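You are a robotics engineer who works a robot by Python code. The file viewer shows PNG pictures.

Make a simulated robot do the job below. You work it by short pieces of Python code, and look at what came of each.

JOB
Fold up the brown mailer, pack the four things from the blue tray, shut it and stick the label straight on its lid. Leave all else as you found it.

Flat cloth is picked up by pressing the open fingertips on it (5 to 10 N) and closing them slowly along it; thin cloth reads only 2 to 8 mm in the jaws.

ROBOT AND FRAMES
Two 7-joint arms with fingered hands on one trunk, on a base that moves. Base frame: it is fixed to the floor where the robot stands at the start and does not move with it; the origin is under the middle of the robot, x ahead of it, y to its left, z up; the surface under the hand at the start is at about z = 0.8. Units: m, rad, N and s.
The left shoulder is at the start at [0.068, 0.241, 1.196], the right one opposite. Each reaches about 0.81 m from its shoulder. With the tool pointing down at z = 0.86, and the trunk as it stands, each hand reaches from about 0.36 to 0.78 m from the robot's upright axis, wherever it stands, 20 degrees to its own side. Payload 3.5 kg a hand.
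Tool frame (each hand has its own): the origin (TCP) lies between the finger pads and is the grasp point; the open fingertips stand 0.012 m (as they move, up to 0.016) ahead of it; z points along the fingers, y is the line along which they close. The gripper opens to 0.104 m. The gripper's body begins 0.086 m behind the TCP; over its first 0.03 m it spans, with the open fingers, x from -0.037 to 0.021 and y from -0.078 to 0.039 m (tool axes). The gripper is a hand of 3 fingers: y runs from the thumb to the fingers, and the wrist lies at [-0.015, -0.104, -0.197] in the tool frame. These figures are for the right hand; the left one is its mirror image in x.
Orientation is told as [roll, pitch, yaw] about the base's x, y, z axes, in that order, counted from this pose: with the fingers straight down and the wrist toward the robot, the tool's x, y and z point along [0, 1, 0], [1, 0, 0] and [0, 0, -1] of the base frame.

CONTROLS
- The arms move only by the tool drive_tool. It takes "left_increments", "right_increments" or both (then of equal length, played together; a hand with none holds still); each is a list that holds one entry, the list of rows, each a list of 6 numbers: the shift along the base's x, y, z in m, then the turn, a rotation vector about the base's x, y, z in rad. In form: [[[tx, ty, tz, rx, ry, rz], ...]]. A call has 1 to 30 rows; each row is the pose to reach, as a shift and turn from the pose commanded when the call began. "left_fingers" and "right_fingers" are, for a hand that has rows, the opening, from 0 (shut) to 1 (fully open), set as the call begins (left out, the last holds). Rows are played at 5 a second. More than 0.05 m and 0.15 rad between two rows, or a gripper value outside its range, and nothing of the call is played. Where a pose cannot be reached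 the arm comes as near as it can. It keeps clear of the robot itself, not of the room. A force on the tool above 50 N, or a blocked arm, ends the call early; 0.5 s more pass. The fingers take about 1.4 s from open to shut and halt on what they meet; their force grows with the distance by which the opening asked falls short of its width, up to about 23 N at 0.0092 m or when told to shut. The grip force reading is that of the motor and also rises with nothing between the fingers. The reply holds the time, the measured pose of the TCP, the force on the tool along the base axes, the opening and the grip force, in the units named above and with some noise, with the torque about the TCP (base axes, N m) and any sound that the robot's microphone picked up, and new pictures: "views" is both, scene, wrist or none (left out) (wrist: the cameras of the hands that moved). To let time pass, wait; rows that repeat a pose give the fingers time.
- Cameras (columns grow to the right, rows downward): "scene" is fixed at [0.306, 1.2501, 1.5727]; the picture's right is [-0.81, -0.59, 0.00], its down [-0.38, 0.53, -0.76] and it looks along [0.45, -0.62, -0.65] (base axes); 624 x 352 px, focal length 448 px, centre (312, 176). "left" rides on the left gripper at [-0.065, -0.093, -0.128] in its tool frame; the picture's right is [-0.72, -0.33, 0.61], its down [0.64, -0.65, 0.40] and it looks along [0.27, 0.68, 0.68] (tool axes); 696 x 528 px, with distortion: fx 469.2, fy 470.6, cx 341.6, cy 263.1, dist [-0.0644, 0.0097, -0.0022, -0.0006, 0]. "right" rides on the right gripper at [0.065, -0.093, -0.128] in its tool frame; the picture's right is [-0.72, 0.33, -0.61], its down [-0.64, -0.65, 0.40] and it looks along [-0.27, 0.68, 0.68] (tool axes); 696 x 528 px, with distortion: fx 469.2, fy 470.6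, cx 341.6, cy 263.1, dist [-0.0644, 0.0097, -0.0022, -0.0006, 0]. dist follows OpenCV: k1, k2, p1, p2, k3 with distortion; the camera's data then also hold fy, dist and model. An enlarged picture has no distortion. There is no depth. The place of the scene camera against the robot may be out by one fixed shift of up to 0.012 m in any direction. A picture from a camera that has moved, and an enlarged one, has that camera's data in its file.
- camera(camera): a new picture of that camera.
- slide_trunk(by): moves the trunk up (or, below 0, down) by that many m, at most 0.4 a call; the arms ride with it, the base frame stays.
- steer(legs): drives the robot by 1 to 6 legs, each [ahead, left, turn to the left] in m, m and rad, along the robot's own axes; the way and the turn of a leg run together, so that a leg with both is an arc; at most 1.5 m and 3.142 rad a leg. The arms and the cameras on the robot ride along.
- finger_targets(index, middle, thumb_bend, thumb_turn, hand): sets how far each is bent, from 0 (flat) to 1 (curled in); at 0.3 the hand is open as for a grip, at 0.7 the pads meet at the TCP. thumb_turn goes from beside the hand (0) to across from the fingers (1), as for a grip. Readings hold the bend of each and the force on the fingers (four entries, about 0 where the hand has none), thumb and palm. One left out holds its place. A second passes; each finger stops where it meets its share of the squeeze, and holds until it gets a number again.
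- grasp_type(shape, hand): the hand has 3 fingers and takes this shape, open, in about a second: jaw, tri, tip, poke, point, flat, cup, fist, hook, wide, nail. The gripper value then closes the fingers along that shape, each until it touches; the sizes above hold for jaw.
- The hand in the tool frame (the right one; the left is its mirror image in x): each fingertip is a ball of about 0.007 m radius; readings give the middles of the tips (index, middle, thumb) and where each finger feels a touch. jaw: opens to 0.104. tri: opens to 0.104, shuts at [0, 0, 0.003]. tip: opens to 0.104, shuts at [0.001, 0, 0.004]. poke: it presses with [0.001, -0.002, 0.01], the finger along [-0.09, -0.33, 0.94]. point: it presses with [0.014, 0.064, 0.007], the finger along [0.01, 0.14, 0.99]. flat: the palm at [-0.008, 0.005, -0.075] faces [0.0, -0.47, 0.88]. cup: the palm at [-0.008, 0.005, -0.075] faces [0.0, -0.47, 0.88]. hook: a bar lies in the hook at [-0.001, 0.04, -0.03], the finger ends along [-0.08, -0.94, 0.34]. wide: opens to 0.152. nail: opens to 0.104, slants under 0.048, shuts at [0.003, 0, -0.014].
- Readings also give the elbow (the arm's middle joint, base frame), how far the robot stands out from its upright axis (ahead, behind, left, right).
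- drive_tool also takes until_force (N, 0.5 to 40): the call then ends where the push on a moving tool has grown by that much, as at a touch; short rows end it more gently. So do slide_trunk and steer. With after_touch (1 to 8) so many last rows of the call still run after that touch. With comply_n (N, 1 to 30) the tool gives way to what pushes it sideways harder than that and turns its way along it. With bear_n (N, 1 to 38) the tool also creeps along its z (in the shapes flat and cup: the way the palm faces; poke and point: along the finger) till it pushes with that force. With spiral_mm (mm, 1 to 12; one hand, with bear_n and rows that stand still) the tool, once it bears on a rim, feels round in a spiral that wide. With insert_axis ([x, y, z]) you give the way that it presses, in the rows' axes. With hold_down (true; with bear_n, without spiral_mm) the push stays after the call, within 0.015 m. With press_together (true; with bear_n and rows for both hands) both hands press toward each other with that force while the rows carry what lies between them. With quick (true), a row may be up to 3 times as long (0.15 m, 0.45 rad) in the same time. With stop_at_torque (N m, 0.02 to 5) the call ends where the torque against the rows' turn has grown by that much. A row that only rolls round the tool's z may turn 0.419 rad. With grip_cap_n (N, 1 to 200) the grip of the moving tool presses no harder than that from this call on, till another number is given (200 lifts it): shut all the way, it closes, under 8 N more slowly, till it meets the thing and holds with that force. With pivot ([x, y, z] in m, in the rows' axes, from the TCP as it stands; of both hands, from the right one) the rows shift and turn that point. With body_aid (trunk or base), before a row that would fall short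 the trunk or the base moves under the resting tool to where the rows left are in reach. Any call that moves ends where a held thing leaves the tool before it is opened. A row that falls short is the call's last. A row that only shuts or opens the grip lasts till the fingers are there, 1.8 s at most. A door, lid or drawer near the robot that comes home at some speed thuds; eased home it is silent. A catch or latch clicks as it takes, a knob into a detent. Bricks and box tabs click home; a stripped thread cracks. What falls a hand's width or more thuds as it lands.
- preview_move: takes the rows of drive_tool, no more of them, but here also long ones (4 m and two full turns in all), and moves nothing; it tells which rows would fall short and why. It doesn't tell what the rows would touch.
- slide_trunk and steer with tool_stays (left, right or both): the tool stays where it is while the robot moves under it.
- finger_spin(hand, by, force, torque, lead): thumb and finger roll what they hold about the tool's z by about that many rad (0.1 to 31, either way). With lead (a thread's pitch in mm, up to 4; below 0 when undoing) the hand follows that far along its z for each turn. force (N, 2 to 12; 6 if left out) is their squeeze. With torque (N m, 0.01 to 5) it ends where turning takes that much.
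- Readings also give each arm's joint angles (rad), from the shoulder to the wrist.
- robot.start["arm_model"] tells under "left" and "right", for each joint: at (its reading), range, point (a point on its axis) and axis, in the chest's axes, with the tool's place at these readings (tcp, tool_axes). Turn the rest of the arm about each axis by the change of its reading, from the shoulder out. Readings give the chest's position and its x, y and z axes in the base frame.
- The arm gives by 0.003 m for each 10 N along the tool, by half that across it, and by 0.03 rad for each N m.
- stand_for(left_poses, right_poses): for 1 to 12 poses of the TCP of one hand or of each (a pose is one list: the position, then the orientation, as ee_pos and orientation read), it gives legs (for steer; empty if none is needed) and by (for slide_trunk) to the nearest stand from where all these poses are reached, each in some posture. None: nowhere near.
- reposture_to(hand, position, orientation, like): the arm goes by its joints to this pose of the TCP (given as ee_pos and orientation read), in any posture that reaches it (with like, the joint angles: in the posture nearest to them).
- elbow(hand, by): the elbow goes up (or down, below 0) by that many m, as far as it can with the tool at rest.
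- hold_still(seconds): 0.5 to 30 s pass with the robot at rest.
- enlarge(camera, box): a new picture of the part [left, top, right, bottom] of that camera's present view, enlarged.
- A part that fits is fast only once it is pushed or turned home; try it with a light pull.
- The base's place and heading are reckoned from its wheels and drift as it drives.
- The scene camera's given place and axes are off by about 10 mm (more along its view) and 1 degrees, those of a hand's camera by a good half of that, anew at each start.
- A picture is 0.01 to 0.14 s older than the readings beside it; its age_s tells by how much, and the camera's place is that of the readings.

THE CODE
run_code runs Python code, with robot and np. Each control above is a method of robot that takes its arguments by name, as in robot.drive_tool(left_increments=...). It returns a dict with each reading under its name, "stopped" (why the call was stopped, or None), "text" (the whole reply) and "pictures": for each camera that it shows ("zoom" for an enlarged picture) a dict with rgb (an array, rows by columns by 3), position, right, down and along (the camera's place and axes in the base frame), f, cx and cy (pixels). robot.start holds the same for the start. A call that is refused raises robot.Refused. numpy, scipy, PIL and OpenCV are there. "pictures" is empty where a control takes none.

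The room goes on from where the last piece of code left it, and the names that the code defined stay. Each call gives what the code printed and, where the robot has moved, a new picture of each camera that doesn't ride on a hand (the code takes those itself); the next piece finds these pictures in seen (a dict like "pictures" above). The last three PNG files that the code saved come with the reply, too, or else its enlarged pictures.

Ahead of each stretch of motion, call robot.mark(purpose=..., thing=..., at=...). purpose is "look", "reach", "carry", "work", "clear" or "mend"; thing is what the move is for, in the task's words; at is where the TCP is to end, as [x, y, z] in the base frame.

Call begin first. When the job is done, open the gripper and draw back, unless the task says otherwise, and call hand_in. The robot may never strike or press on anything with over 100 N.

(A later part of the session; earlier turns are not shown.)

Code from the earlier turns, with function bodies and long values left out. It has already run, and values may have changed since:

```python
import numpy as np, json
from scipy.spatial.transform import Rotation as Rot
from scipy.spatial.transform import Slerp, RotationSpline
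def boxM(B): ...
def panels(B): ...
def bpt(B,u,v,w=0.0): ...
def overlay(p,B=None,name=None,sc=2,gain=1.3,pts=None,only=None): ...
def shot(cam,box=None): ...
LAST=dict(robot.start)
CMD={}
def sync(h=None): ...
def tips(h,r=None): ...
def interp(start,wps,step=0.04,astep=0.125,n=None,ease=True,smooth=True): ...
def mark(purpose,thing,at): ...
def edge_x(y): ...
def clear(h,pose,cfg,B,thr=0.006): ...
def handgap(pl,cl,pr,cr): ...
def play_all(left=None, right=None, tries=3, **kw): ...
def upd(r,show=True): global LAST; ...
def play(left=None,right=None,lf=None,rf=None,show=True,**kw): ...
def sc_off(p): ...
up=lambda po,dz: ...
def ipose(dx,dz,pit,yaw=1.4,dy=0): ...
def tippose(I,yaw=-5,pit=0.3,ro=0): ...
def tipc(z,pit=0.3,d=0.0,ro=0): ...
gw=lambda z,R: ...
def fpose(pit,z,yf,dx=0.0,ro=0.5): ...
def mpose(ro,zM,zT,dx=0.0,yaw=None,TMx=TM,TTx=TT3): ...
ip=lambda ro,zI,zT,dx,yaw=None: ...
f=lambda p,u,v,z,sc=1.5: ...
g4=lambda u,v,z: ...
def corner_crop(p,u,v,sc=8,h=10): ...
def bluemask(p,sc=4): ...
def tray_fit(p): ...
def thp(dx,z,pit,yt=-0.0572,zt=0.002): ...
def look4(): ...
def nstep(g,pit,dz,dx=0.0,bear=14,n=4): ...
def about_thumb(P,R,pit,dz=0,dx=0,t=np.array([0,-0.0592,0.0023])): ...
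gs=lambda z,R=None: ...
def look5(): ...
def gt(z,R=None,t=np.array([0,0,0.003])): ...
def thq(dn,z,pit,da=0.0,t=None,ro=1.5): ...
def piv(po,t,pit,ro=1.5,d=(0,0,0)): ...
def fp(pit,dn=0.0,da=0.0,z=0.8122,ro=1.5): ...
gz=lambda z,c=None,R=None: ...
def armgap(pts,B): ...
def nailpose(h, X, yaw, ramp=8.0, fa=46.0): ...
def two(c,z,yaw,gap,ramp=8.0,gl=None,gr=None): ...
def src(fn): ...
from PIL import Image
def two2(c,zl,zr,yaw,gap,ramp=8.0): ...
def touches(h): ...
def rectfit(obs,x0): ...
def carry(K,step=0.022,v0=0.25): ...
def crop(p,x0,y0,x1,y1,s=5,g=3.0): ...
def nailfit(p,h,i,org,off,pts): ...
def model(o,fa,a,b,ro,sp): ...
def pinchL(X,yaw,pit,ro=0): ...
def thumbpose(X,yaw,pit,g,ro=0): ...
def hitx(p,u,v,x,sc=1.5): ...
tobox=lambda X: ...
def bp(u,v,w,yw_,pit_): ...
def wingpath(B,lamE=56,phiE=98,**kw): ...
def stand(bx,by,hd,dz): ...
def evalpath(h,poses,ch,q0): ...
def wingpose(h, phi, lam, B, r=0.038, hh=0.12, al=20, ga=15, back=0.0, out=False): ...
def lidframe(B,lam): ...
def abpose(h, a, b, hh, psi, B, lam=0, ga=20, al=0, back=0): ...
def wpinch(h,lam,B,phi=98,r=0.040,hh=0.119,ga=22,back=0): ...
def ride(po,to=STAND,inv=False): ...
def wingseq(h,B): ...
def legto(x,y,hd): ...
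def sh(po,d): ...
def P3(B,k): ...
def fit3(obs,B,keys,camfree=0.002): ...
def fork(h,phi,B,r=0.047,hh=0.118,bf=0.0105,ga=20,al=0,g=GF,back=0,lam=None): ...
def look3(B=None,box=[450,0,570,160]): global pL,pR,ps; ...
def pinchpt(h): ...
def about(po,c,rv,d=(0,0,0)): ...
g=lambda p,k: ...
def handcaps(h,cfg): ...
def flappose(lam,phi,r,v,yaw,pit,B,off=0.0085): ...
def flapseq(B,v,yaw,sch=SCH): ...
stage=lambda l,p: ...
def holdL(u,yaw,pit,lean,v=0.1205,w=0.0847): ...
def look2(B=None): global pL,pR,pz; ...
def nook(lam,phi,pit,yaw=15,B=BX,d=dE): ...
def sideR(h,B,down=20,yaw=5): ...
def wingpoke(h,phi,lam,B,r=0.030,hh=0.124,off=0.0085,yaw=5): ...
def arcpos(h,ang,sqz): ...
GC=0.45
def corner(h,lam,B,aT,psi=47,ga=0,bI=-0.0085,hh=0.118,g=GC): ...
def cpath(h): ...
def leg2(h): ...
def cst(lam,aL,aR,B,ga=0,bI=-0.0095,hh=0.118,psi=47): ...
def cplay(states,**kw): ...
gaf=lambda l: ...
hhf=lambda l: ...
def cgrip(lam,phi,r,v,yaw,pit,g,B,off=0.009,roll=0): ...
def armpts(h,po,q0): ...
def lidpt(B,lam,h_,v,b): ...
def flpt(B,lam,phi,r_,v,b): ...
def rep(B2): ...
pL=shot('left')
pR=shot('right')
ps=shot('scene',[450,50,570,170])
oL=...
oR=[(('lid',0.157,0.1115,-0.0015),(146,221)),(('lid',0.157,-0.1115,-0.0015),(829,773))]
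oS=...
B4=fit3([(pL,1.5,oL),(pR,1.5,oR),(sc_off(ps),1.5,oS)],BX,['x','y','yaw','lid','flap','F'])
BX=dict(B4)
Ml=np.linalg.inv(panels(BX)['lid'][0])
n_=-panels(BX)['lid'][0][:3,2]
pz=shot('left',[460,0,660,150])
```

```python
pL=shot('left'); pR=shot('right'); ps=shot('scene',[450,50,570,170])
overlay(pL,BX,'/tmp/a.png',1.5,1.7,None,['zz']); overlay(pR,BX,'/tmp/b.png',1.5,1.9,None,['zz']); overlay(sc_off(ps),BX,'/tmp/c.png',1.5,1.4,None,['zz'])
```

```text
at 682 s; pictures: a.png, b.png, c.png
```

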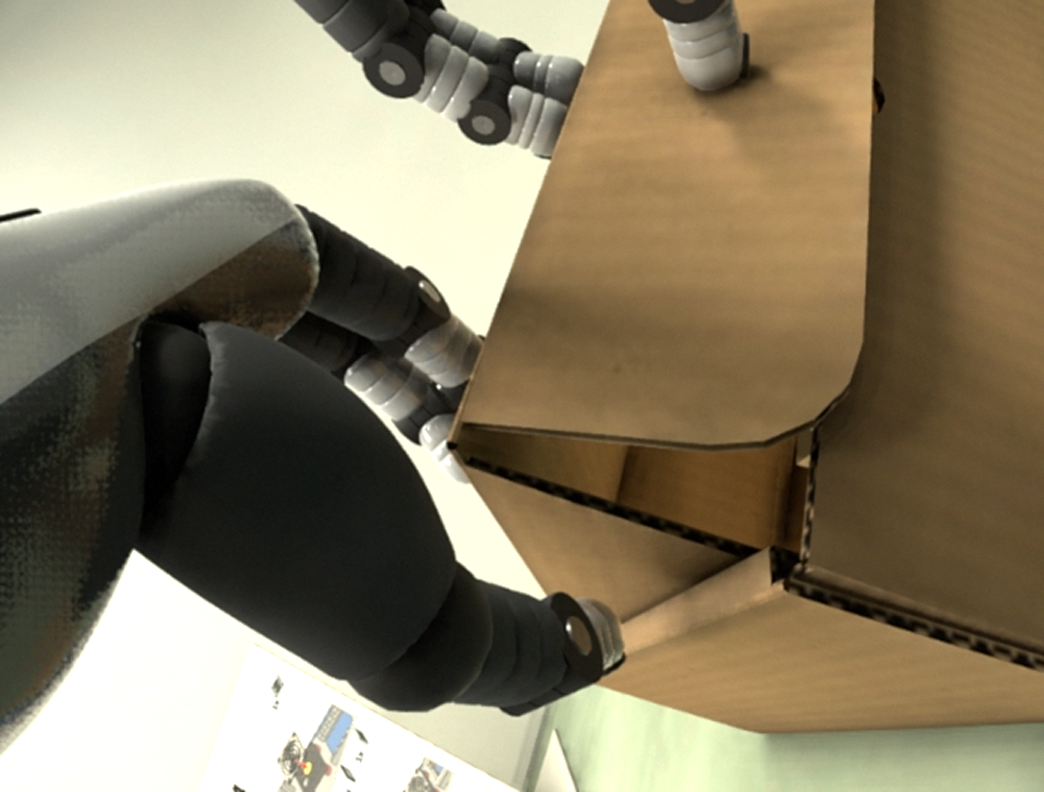

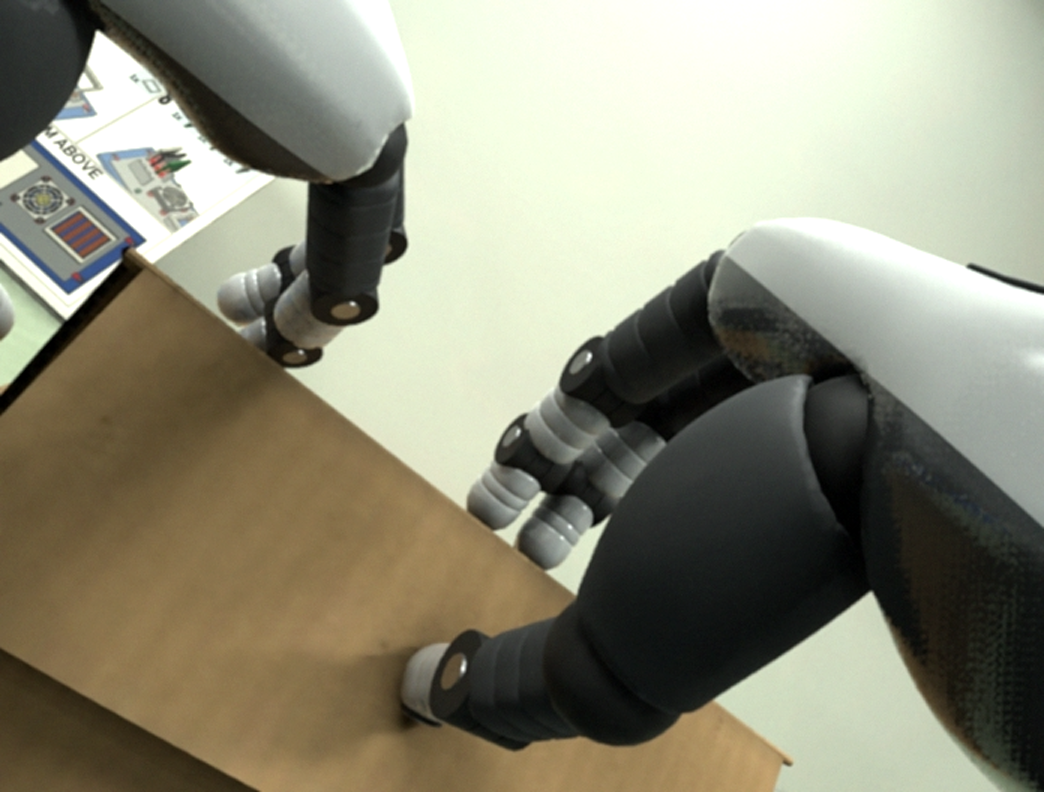

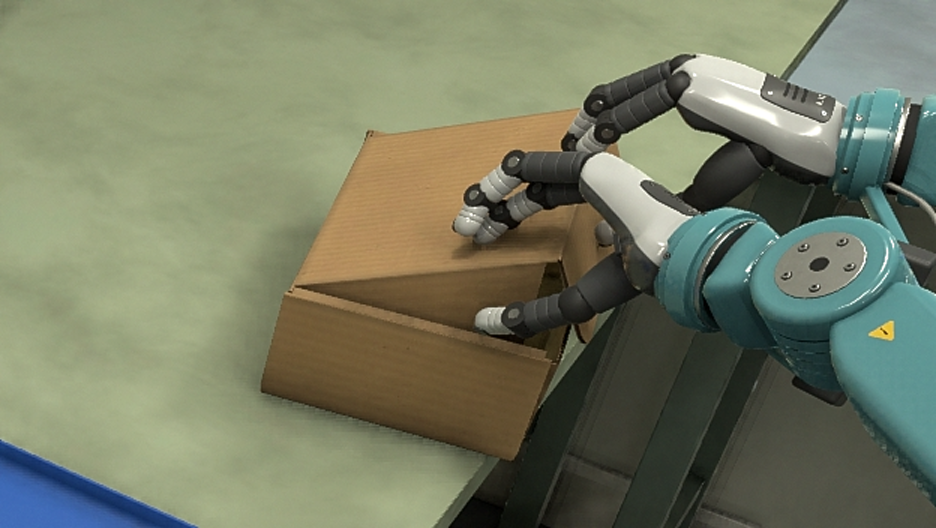

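```python
oL=[(('flap',0,0.107,-0.0015),(460,423)),(('flap',0.046,0.106,-0.0015),(770,440)),(('flap',0.060,0.101,-0.0015),(815,420)),(('flap',0.067,0.087,-0.0015),(858,365)),
    (('F',0.0753,-0.1208,0),(803,568)),(('box',-0.0775,0.1145,0.0777),(768,547)),(('box',-0.0775,0.1235,0.0777),(772,585))]
oR=[(('lid',0.157,0.1115,-0.0015),(130,247)),(('lid',0.157,-0.1115,-0.0015),(793,764))]
oS=[(('box',0.081,0.1247,0.0),(262,390)),(('box',-0.081,0.1247,0.0),(512,461)),(('box',0.080,0.122,0.0765),(287,291)),(('box',0.080,-0.122,0.0765),(369,131)),(('lid',0.157,0.1115,-0.0015),(560,260))]
B5=fit3([(pL,1.5,oL),(pR,1.5,oR),(sc_off(ps),1.5,oS)],BX,['x','y','yaw','lid','flap','F'])
rep(B5)
for u,v in ((-0.08,0.1232),(-0.08,-0.1232)):
    q=bpt(B5,u,v,0); print(q.round(3),'inside edge by',round(q[0]-edge_x(q[1]),3))
Mi=np.linalg.inv(boxM(B5)); print('left tips in box',[(Mi@np.r_[t,1])[:3].round(3) for t in tips('left')])
look3(B5)
```

```text
{'x': 0.5313, 'y': -0.0072, 'yaw': 8.1897, 'lid': 68.1165, 'flap': 86.3811, 'F': 87.3171} cam offs [ 0.5 -0.5  0.6 -2.2  3.8 -0.4  1.3 -2.3  3.5]
  res [0.6 8.2 1.1 1.7 0.4 1.9 0.9 1.6 1.1 1.9 1.9 0.3 1.3 1.4]
flap tip [-0.0976  0.      0.0706  1.    ] F top inner [-0.082   0.      0.0753  1.    ]
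thumb in flap frame [ 0.0321  0.0087 -0.0079  1.    ]
L index in lid frame [ 0.1103  0.0798 -0.0092  1.    ] R index [ 0.1487  0.0132 -0.0098  1.    ]
[0.435 0.103 0.801] inside edge by -0.018
[ 0.47  -0.141  0.801] inside edge by 0.028
left tips in box [array([-0.019,  0.08 ,  0.125]), array([-0.009,  0.089,  0.134]), array([-0.038,  0.131,  0.098])]
at 682 s; pictures: a.png, b.png
```

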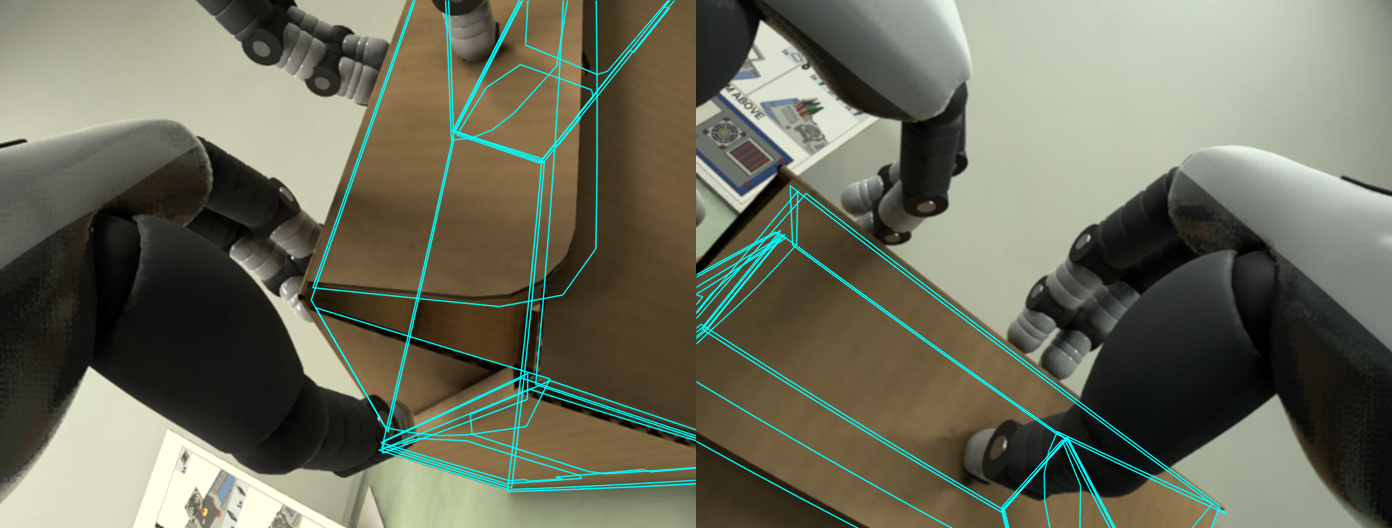

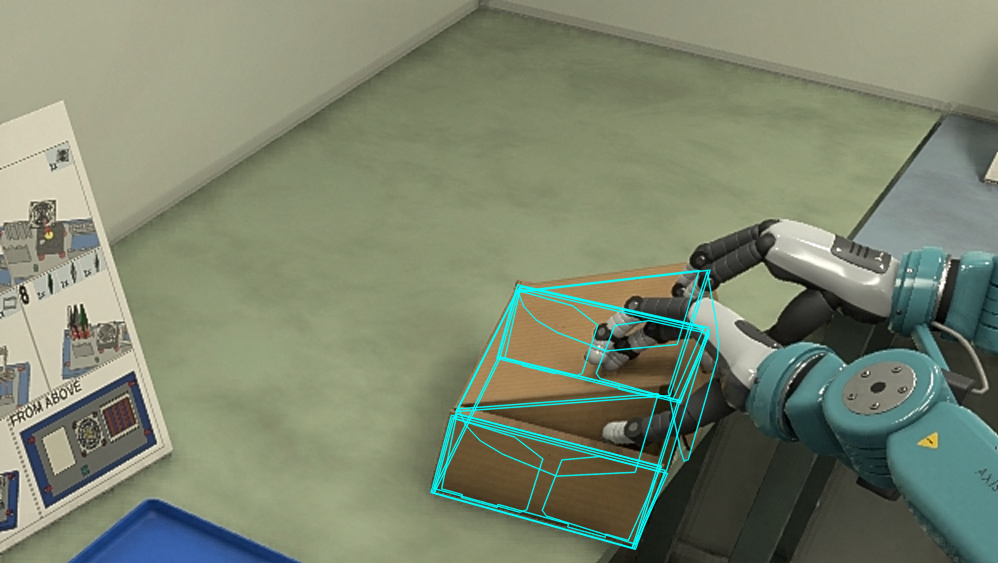

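```python
BX=dict(B5,lid=67.3)
def pinchpose(lam,phi,r_,g_,bF,B,v=0.0,off=0.0085):
    # thumb centre on the flap at r_, finger centres bF from the lid's plane, jaw fraction g_
    Ml=panels(dict(B,lid=lam))['lid'][0]; T=flpt(B,lam,phi,r_,v,-off); t=(np.linalg.inv(Ml)@np.r_[T,1])[:3]
    d=0.015+0.104*g_; db=bF-t[2]; dh=-np.sqrt(d*d-db*db); y=Ml[:3,:3]@np.array([dh,0,db])/d
    x=Ml[:3,1]; z=np.cross(x,y); R=np.column_stack([x,y,z])
    return (T-R@np.array([0,-(0.008+0.052*g_),0.003]),R),t[0]+dh,np.degrees(np.arcsin(y[2]))
G0=0.92; G1=0.72; LAM=58.5
for a in ((LAM,48,.057,G0,-0.028),(LAM,65,.057,G0,-0.020),(LAM,84,.056,G0,-0.0075),(LAM+1.5,107,.051,G1,-0.0065),(68.5,104,.049,G1,-0.0065)):
    po,hF,pit=pinchpose(*a,BX); B=dict(BX,lid=a[0],flap=max(a[1],58))
    Lq=corner('left',a[0],BX,0.022,ga=gaf(a[0]),bI=-0.009 if a[1]<80 else -0.018,hh=0.114)
    q,e,m,pts=armpts('right',po,LAST['right_joint angles'])
    print(po[0].round(3),'hF %.3f pit %.1f'%(hF,pit),clear('right',po,a[3],B,0.008),handgap(Lq,GC,po,a[3]),q.round(2),round(e,4),round(m,2),pts[5].round(3))
    print('     L',Lq[0].round(3),clear('left',Lq,GC,B,0.006),armpts('left',Lq,LAST['left_joint angles'])[3][5].round(3))
print(CMD['left'][0],CMD['right'][0])
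```

```text
[ 0.476 -0.015  0.958] hF 0.112 pit 4.3 [] (np.float64(0.058), 'flange', 'cam') [ 1.22  0.16 -1.07  1.5   0.43 -1.5   0.95] 0.0 0.51 [ 0.361 -0.047  1.147]
     L [0.497 0.101 0.928] ['lid/index2- 1'] [0.303 0.156 1.025]
[ 0.481 -0.014  0.943] hF 0.102 pit 6.5 ['flap/thumb2- 0'] (np.float64(0.048), 'flange', 'cam') [ 1.18  0.17 -1.08  1.5   0.36 -1.45  0.96] 0.0 0.56 [ 0.358 -0.047  1.128]
     L [0.497 0.101 0.928] ['lid/index2- 1'] [0.303 0.156 1.025]
[ 0.493 -0.013  0.925] hF 0.080 pit 2.8 ['lid/middle2- -2', 'flap/thumb2- 0'] (np.float64(0.039), 'flange', 'cam') [ 1.2   0.13 -1.08  1.35  0.42 -1.39  0.92] 0.0 0.53 [ 0.382 -0.044  1.117]
     L [0.501 0.102 0.936] [] [0.308 0.157 1.033]
[ 0.5   -0.012  0.918] hF 0.081 pit 10.0 ['lid/middle2- -3', 'flap/thumb2- -0'] (np.float64(0.034), 'flange', 'cam') [ 1.14  0.15 -1.1   1.42  0.27 -1.32  0.98] 0.0 0.55 [ 0.367 -0.046  1.094]
     L [0.5   0.102 0.933] [] [0.305 0.157 1.027]
[ 0.493 -0.013  0.903] hF 0.083 pit 17.1 ['F/thumb2+ 4', 'lid/middle2- -3', 'flap/thumb2- -0'] (np.float64(0.034), 'flange', 'cam') [ 1.04  0.19 -1.13  1.51  0.09 -1.26  1.07] 0.0 0.59 [ 0.339 -0.05   1.061]
     L [0.494 0.101 0.918] [] [0.29  0.155 0.993]
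[0.4873 0.0947 0.9167] [ 0.4724 -0.0077  0.9391]
at 682 s; pictures: none, as the robot has not moved
```

```python
sync('left'); sync('right')
fin=pinchpose(LAM,84,.056,G0,-0.0095,BX)[0]
sl=Slerp([0,1],Rot.from_matrix([CMD['right'][1],fin[1]]))
Tt=np.array([0,-(0.008+0.052*G0),0.003])
seq=[(66.5,78,.047,.07),(65,73,.050,.2),(63,69,.053,.35),(61,67,.055,.5),(59.5,67,.056,.65),(LAM,71,.056,.79),(LAM,77,.056,.91),(LAM,82,.056,.98),(LAM,84,.056,1)]
RP=[]
for l,f_,r_,s_ in seq:
    R=sl(s_).as_matrix(); RP.append((flpt(BX,l,f_,r_,0.004*(1-s_),-0.0085)-R@Tt,R))
Lq=corner('left',59,BX,0.022,ga=gaf(59),bI=-0.009,hh=0.114)
LP=interp(CMD['left'],[Lq],n=5,ease=False)
print([round(np.linalg.norm(a[0]-b[0]),3) for a,b in zip([CMD['right']]+RP,RP)])
for (l,f_,r_,s_),p,q in zip(seq,RP,LP+[Lq]*4): print(clear('right',p,G0,dict(BX,lid=l,flap=f_),0.004),handgap(q,GC,p,G0))
mark('mend','front flap of the brown mailer',fin[0])
r=play_all(left=LP,right=RP,rf=G0)
look3(dict(BX,lid=LAM,flap=84))
for h in ('left','right'): print(h,tips(h).round(3),touches(h))
```

```text
[np.float64(0.008), np.float64(0.002), np.float64(0.003), np.float64(0.003), np.float64(0.003), np.float64(0.007), np.float64(0.011), np.float64(0.007), np.float64(0.003)]
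['flap/thumb2- 0'] (np.float64(0.05), 'cam', 'cam')
['flap/thumb2- 0'] (np.float64(0.053), 'cam', 'cam')
['flap/thumb2- 0'] (np.float64(0.053), 'flange', 'cam')
['flap/thumb2- 0'] (np.float64(0.048), 'flange', 'cam')
['flap/thumb2- 0'] (np.float64(0.044), 'flange', 'cam')
['flap/thumb2- 0'] (np.float64(0.043), 'flange', 'cam')
['flap/thumb2- 0'] (np.float64(0.042), 'flange', 'cam')
['lid/middle2- 2', 'flap/thumb2- 0'] (np.float64(0.042), 'flange', 'cam')
['lid/middle2- 0', 'flap/thumb2- 0'] (np.float64(0.042), 'flange', 'cam')
t 683.8 stopped: None []
  extra: ['right_touch: [[0.0063, 0.0503, 0.0085], [-0.011, 0.0505, 0.0088], [0.0001, -0.0541, 0.0074]]']
  left [0.497, 0.1015, 0.9285] [ 32.9 -30.6 -43.9] F [0.5, -0.9, -0.8] T [0.01, 0.04, -0.02] w 0.0467 g 0.1 ff [0.1, 0.1, 0.1, 0.1, 0.0, 0.1]
  right [0.4929, -0.0129, 0.9275] [ 0.2 -4.1  8.1] F [0.4, 0.4, 1.1] T [0.05, -0.07, 0.0] w 0.0943 g 3.9 ff [1.5, 0.5, 0.1, 0.0, 1.3, 0.0]
left [[0.516 0.08  0.938]
 [0.522 0.092 0.946]
 [0.48  0.121 0.91 ]] None
right [[ 0.544  0.     0.927]
 [ 0.548 -0.016  0.927]
 [ 0.436 -0.021  0.921]] [array([0.5423, 0.0005, 0.9227]), array([ 0.5449, -0.0166,  0.9223]), array([ 0.44  , -0.0203,  0.9162])]
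at 684 s; pictures: scene, a.png, b.png
```

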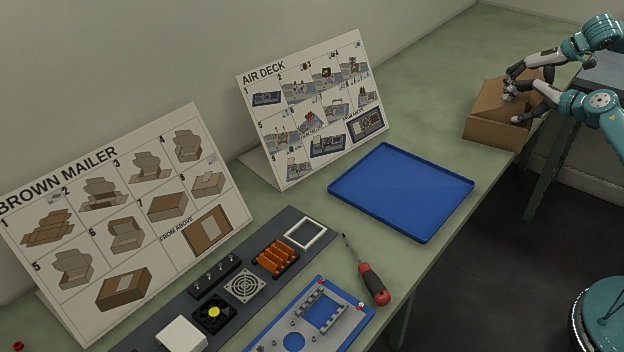

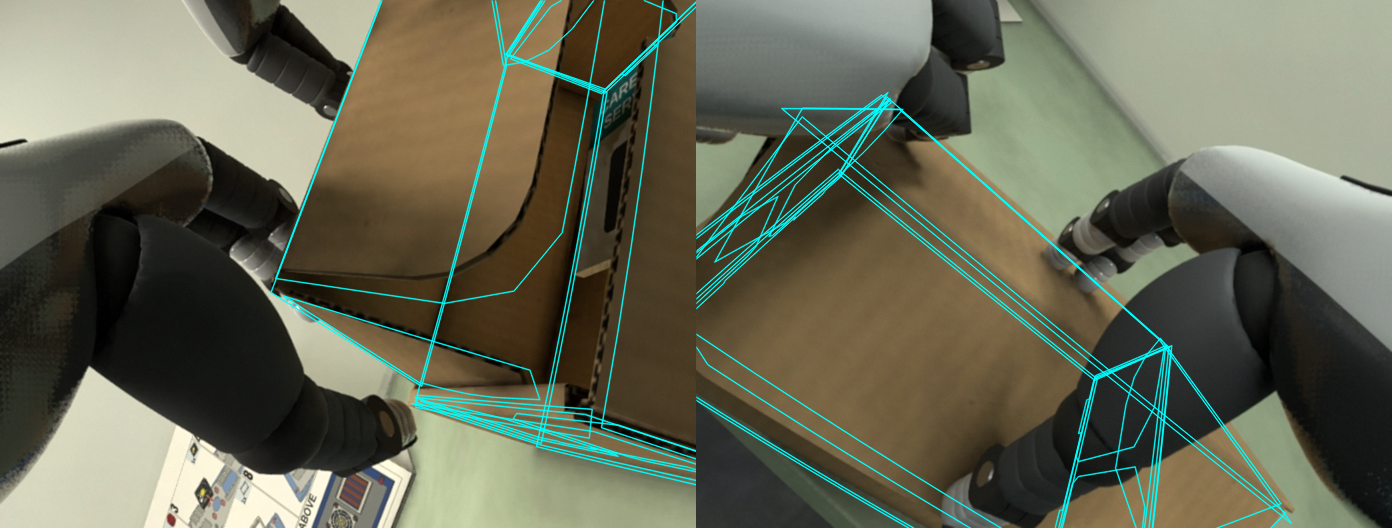

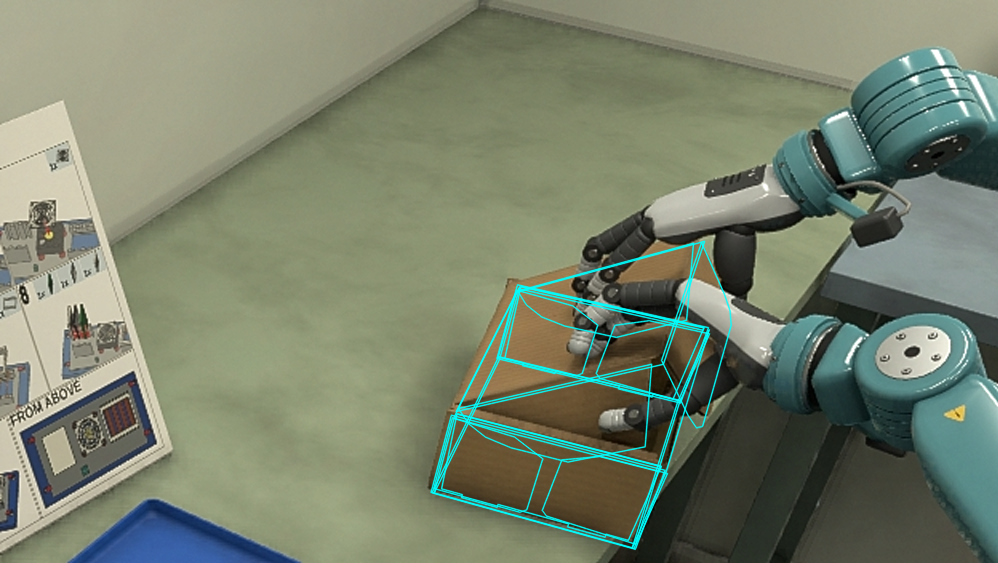

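```python
def pics():
    global pL,pR,ps
    pL=shot('left'); pR=shot('right'); ps=shot('scene',[450,50,570,170])
    overlay(pL,BX,'/tmp/a.png',1.5,1.7,None,['zz']); overlay(pR,BX,'/tmp/b.png',1.5,1.5,None,['zz']); overlay(sc_off(ps),BX,'/tmp/c.png',1.5,1.4,None,['zz'])
pics()
```

```text
at 684 s; pictures: a.png, b.png, c.png
```

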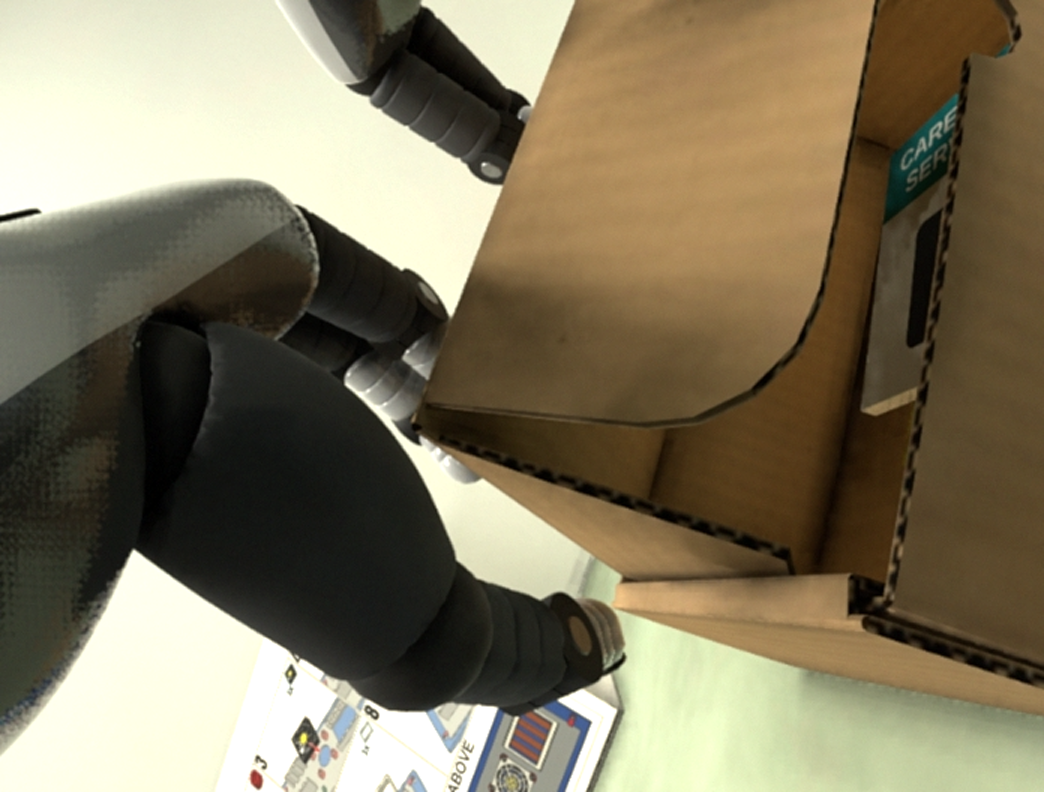

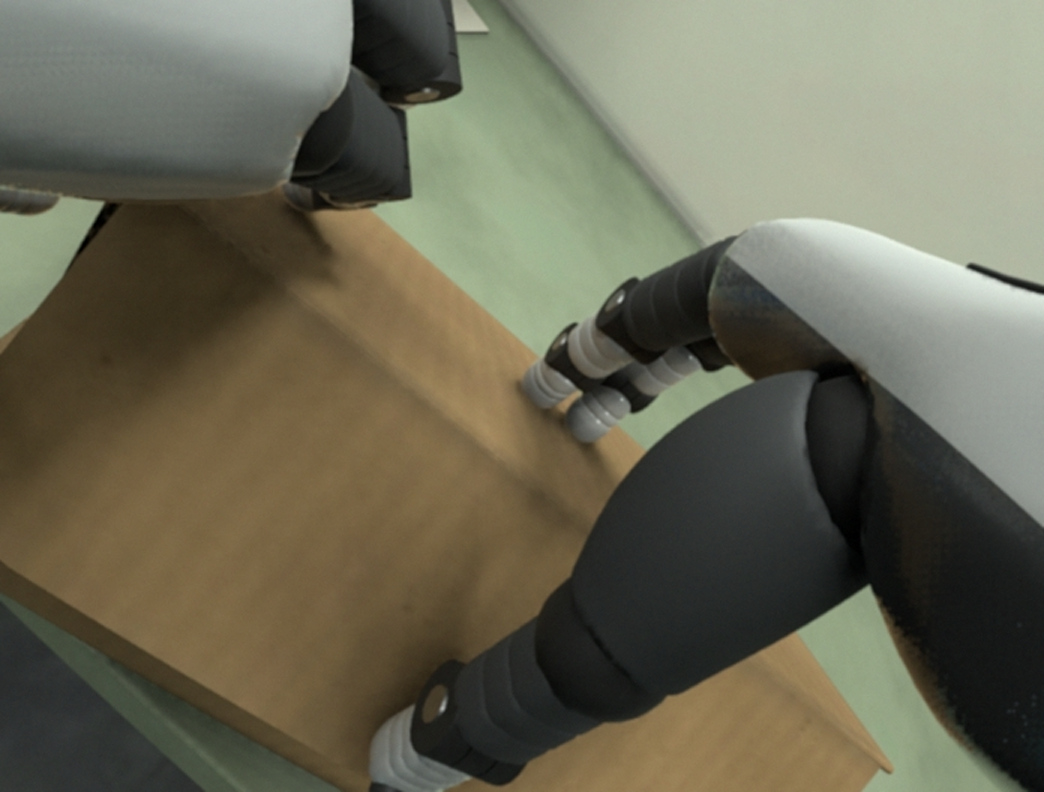

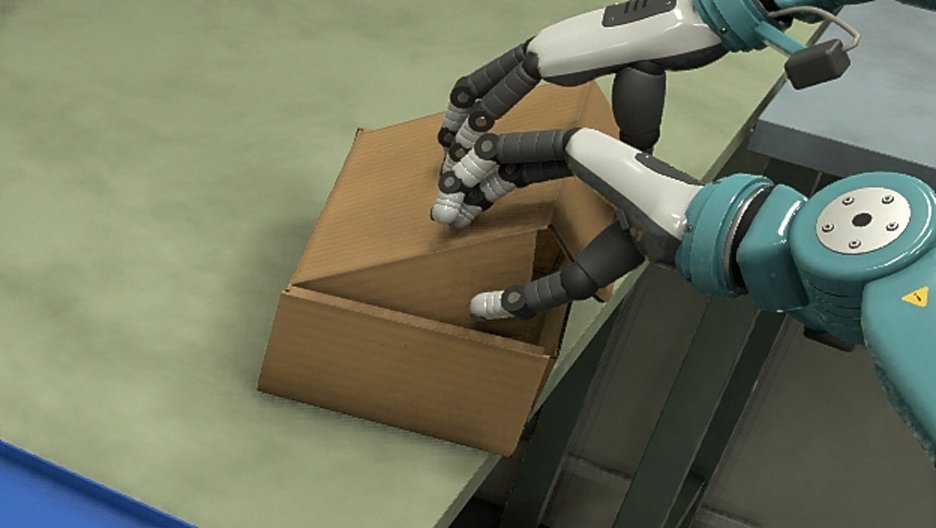

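```python
oL=[(('flap',0,0.107,-0.0015),(425,403)),(('flap',0.046,0.106,-0.0015),(690,417)),(('flap',0.060,0.101,-0.0015),(750,388)),(('flap',0.067,0.087,-0.0015),(810,315)),
    (('F',0.0753,-0.1208,0),(888,603)),(('F',0.0753,-0.012,0),(966,60)),(('box',-0.0775,0.1145,0.0777),(848,574)),(('box',-0.0775,0.1235,0.0777),(850,613))]
oR=[(('lid',0.157,-0.1115,-0.0015),(893,770))]
oS=[(('box',0.081,0.1247,0.0),(259,388)),(('box',-0.081,0.1247,0.0),(509,456)),(('box',0.080,0.122,0.0765),(285,290)),(('box',0.080,-0.122,0.0765),(359,129)),(('lid',0.157,0.1115,-0.0015),(550,226)),(('lid',0.157,-0.1115,-0.0015),(594,80))]
B6=fit3([(pL,1.5,oL),(pR,1.5,oR),(sc_off(ps),1.5,oS)],dict(BX,lid=59,flap=78),['x','y','yaw','lid','flap','F'])
rep(B6)
print(LAST['right_fingertips'])
```

```text
{'x': 0.5385, 'y': -0.0118, 'yaw': 9.2332, 'lid': 60.6565, 'flap': 78.566, 'F': 86.4042} cam offs [ 0.9  2.6  1.4 -0.2  0.1 -0.4 -0.7 -2.8  1.2]
  res [1.  5.5 1.1 2.  0.5 0.1 2.  1.3 0.1 1.8 2.1 0.2 1.6 1.9 3.3]
flap tip [-0.1044  0.      0.0997  1.    ] F top inner [-0.0832 -0.      0.0752  1.    ]
thumb in flap frame [ 0.0548  0.0077 -0.0138  1.    ]
L index in lid frame [ 0.1064  0.0938 -0.0108  1.    ] R index [ 0.088   0.0112 -0.0089  1.    ]
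[[0.006, 0.0526, 0.0039], [-0.011, 0.054, 0.0042], [0.0003, -0.0582, 0.0024]]
at 684 s; pictures: none, as the robot has not moved
```

```python
BX=dict(B6,x=0.5375,lid=59.8)
G1=0.655
po,hF,pit=pinchpose(62,108,.051,G1,-0.0075,BX,v=0.005); print(po[0].round(4),hF,pit,CMD['right'][0].round(4),clear('right',po,G1,dict(BX,lid=62,flap=108),0.006),handgap(CMD['left'],GC,po,G1))
RP=interp(CMD['right'],[po],n=2,ease=False)
mark('work','front flap of the brown mailer',po[0])
r=play_all(right=RP,rf=G1)
pics(); print(LAST['right_fingertips'],touches('right')); rep(dict(BX,lid=62,flap=106))
```

```text
[ 0.5007 -0.0127  0.9165] 0.09040556202041311 16.85961117910296 [ 0.4925 -0.0128  0.9262] ['lid/middle2- -2', 'flap/thumb2- -0'] (np.float64(0.037), 'flange', 'cam')
t 685.1 stopped: None []
  extra: ['right_touch: [[0.0058, 0.0416, 0.0096], -, [0.0, -0.0456, 0.0082]]']
  left [0.4969, 0.1016, 0.9285] [ 32.9 -30.6 -43.9] F [0.5, 0.5, -0.7] T [0.0, -0.02, 0.01] w 0.0467 g 0.0 ff [0.0, 0.0, 0.1, 0.0, 0.1, 0.0]
  right [0.5, -0.0135, 0.9174] [ -0.1 -16.6   9.2] F [-0.7, -1.1, 1.6] T [-0.01, 0.07, 0.0] w 0.0862 g 5.1 ff [0.6, 0.1, 0.0, 0.0, 1.9, 0.1]
[[0.0057, 0.045, 0.0045], [-0.0112, 0.0474, 0.0042], [-0.0003, -0.05, 0.0032]] [array([ 0.5411, -0.001 ,  0.9201]), None, array([ 0.4592, -0.0201,  0.8965])]
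flap tip [-0.0749  0.      0.0801  1.    ] F top inner [-0.0832  0.      0.0752  1.    ]
thumb in flap frame [ 0.0544  0.0041 -0.0147  1.    ]
L index in lid frame [ 0.1053  0.0938 -0.0138  1.    ] R index [ 0.0876  0.01   -0.0094  1.    ]
at 685 s; pictures: scene, a.png, b.png, c.png
```

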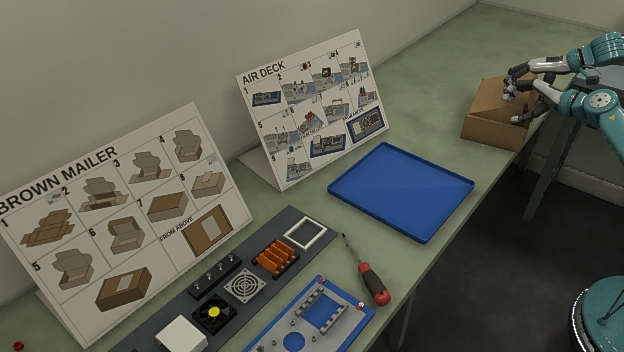

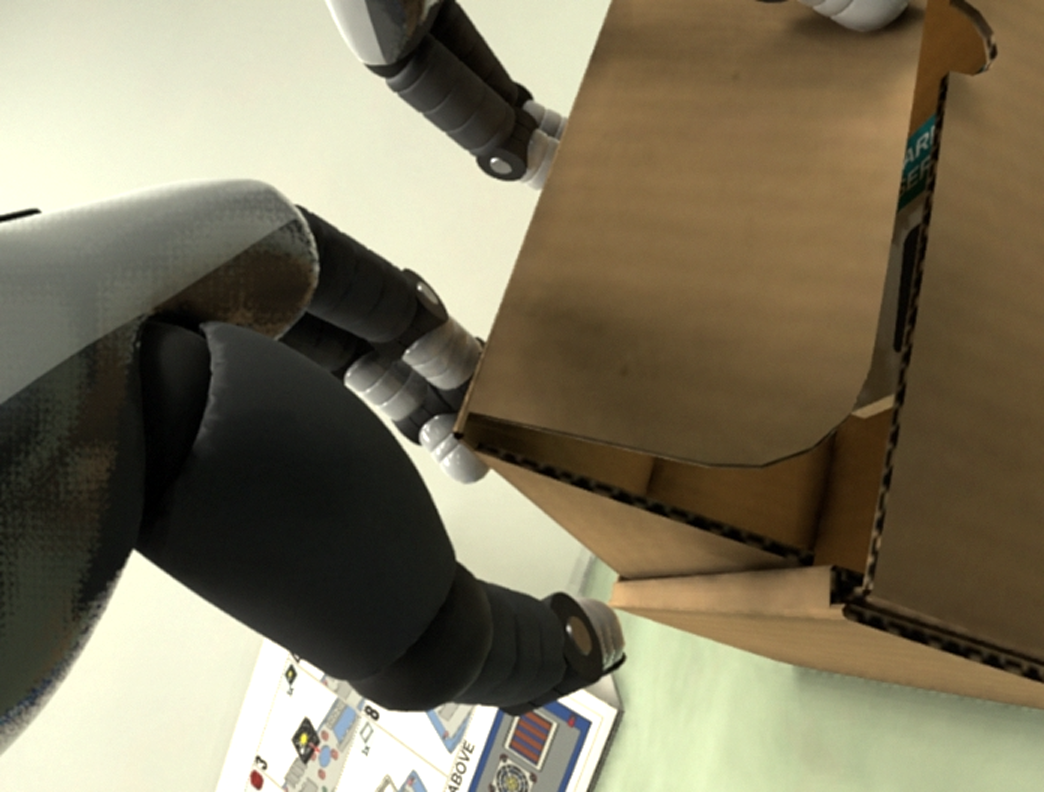

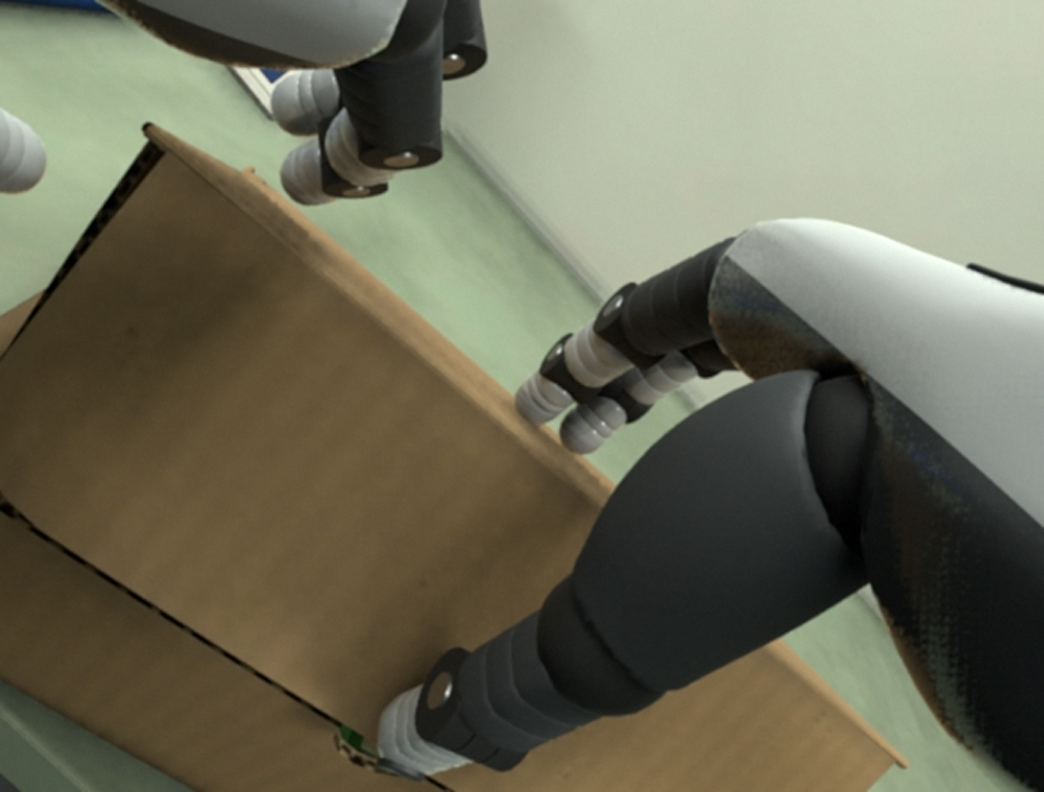

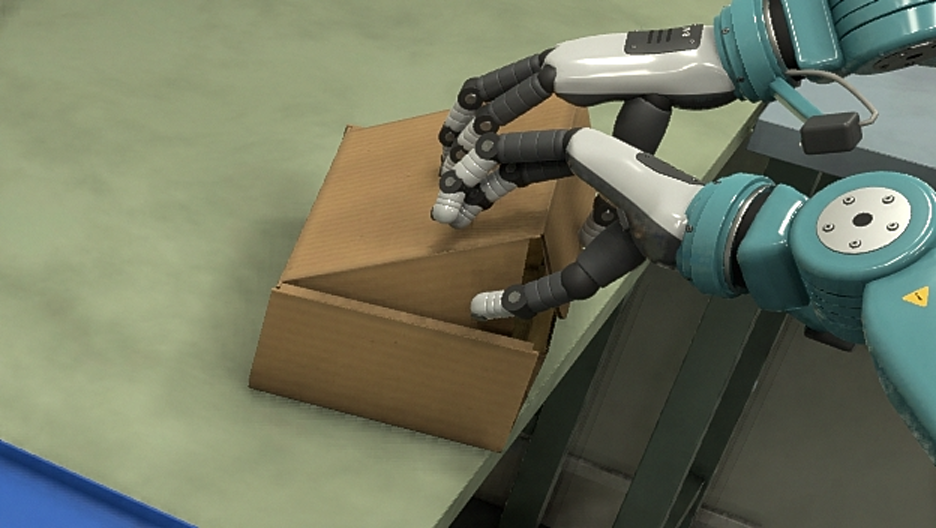

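```python
oL=[(('flap',0,0.107,-0.0015),(470,413)),(('flap',0.046,0.106,-0.0015),(765,465)),(('flap',0.060,0.101,-0.0015),(815,447)),(('flap',0.067,0.087,-0.0015),(865,385)),
    (('F',0.0753,-0.1208,0),(869,592)),(('F',0.0753,-0.012,0),(946,76)),(('box',-0.0775,0.1145,0.0777),(830,565)),(('box',-0.0775,0.1235,0.0777),(832,603))]
oR=[(('lid',0.157,-0.1115,-0.0015),(907,766)),(('lid',0.157,0.1115,-0.0015),(146,122)),(('F',0.0753,-0.012,0),(337,728)),(('box',0.080,0.122,0.0765),(248,170))]
oS=[(('box',0.081,0.1247,0.0),(250,385)),(('box',-0.081,0.1247,0.0),(501,452)),(('box',0.080,0.122,0.0765),(276,287)),(('box',0.080,-0.122,0.0765),(348,127)),(('lid',0.157,0.1115,-0.0015),(541,235))]
B7=fit3([(pL,1.5,oL),(pR,1.5,oR),(sc_off(ps),1.5,oS)],dict(BX,lid=62,flap=92),['x','y','yaw','lid','flap','F'])
rep(B7); print(LAST['text'])
```

```text
{'x': 0.5439, 'y': -0.0088, 'yaw': 9.857, 'lid': 63.5909, 'flap': 94.2511, 'F': 86.7296} cam offs [ 1.5  0.2  1.1 -4.   3.1  0.5  1.1 -3.8  2.6]
  res [0.7 7.9 1.1 0.5 1.  0.3 2.3 1.  0.2 1.4 0.4 1.1 1.9 1.3 0.6 2.1 0.6]
flap tip [-0.0888 -0.      0.0801  1.    ] F top inner [-0.0828  0.      0.0753  1.    ]
thumb in flap frame [ 0.0543  0.0031 -0.0107  1.    ]
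L index in lid frame [ 0.11    0.092  -0.0141  1.    ] R index [ 0.0932  0.008  -0.0089  1.    ]
t: 685.1
left_ee_pos: [0.4969, 0.1016, 0.9285]
left_orientation: [0.575, -0.534, -0.767]
left_contact_force: [0.5, 0.5, -0.7]
left_wrist_torque: [0.0, -0.02, 0.01]
left_gripper_width: 0.0467
left_grip_force: 0.0
left_shape: jaw
left_bend: [0.52, 0.52, 0.52, 1.0]
left_finger forces: [0.0, 0.0, 0.1, 0.0, 0.1, 0.0]
left_fingertips: [[-0.0056, 0.0298, 0.0041], [0.0106, 0.0301, 0.0035], [0.0002, -0.0314, 0.003]]
left_joint angles: [0.794, 0.553, -0.942, 1.777, -0.054, -0.707, 0.428]
left_elbow: [0.1051, 0.3538, 0.9976]
right_ee_pos: [0.5, -0.0135, 0.9174]
right_orientation: [-0.001, -0.29, 0.16]
right_contact_force: [-0.7, -1.1, 1.6]
right_wrist_torque: [-0.01, 0.07, 0.0]
right_gripper_width: 0.0862
right_grip_force: 5.1
right_shape: jaw
right_bend: [0.41, 0.39, 0.34, 0.98]
right_finger forces: [0.6, 0.1, 0.0, 0.0, 1.9, 0.1]
right_fingertips: [[0.0057, 0.045, 0.0045], [-0.0112, 0.0474, 0.0042], [-0.0003, -0.05, 0.0032]]
right_touch: [[0.0058, 0.0416, 0.0096], -, [0.0, -0.0456, 0.0082]]
right_joint angles: [1.031, 0.171, -1.047, 1.501, 0.101, -1.267, 0.967]
right_elbow: [0.2075, -0.2906, 1.0246]
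right joints allow a turn about the tool's z of: [1.396, -1.92]
trunk travel left (down, up): [-0.295, 0.459]
robot x, y, heading: [-0.1192, -0.0423, 0.059]
stands out: [0.683, 0.24, 0.454, 0.337]
chest position: [-0.0733, -0.0375, 1.201]
chest axes: [[0.9898, 0.0564, -0.1306], [-0.0569, 0.9984, 0.0], [0.1304, 0.0075, 0.9914]]
stops so far: 1, the hardest at 51 N
at 685 s; pictures: none, as the robot has not moved
```

```python
BX=dict(B7)
r=upd(robot.finger_targets(index=0.425,middle=0.425,thumb_bend=0.48,hand='right'))
pics(); print(LAST['right_bend'],LAST['right_fingertips'],touches('right')); rep(dict(BX,lid=63,flap=103))
```

```text
t 686.4 stopped: None [('left_mean force', [-0.21, 0.1, 0.37]), ('right_mean force', [-0.49, 0.0, 1.56])]
  extra: ['right_touch: [-, [-0.0105, 0.039, 0.0083], [0.0012, -0.0362, 0.0075]]']
  left [0.4969, 0.1015, 0.9284] [ 32.9 -30.6 -43.9] F [0.2, -0.5, 0.3] T [0.05, -0.02, -0.01] w 0.0467 g 0.0 ff [0.0, 0.0, 0.0, 0.0, 0.0, 0.0]
  right [0.5003, -0.0134, 0.9177] [ -0.2 -16.9   9.3] F [-0.9, 0.9, 1.9] T [-0.02, 0.01, 0.0] w 0.0699 g 0.3 ff [0.2, 0.3, 0.1, 0.0, 1.4, 0.0]
[0.42, 0.42, 0.44, 0.99] [[0.0058, 0.0436, 0.0039], [-0.0113, 0.0427, 0.003], [0.0006, -0.0407, 0.003]] [None, array([ 0.5412, -0.0174,  0.9211]), array([ 0.4681, -0.0175,  0.9   ])]
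flap tip [-0.0785 -0.      0.0782  1.    ] F top inner [-0.0828  0.      0.0753  1.    ]
thumb in flap frame [ 0.0487  0.0039 -0.0104  1.    ]
L index in lid frame [ 0.1101  0.0919 -0.0129  1.    ] R index [ 0.0947  0.0082 -0.008   1.    ]
at 687 s; pictures: scene, a.png, b.png, c.png
```

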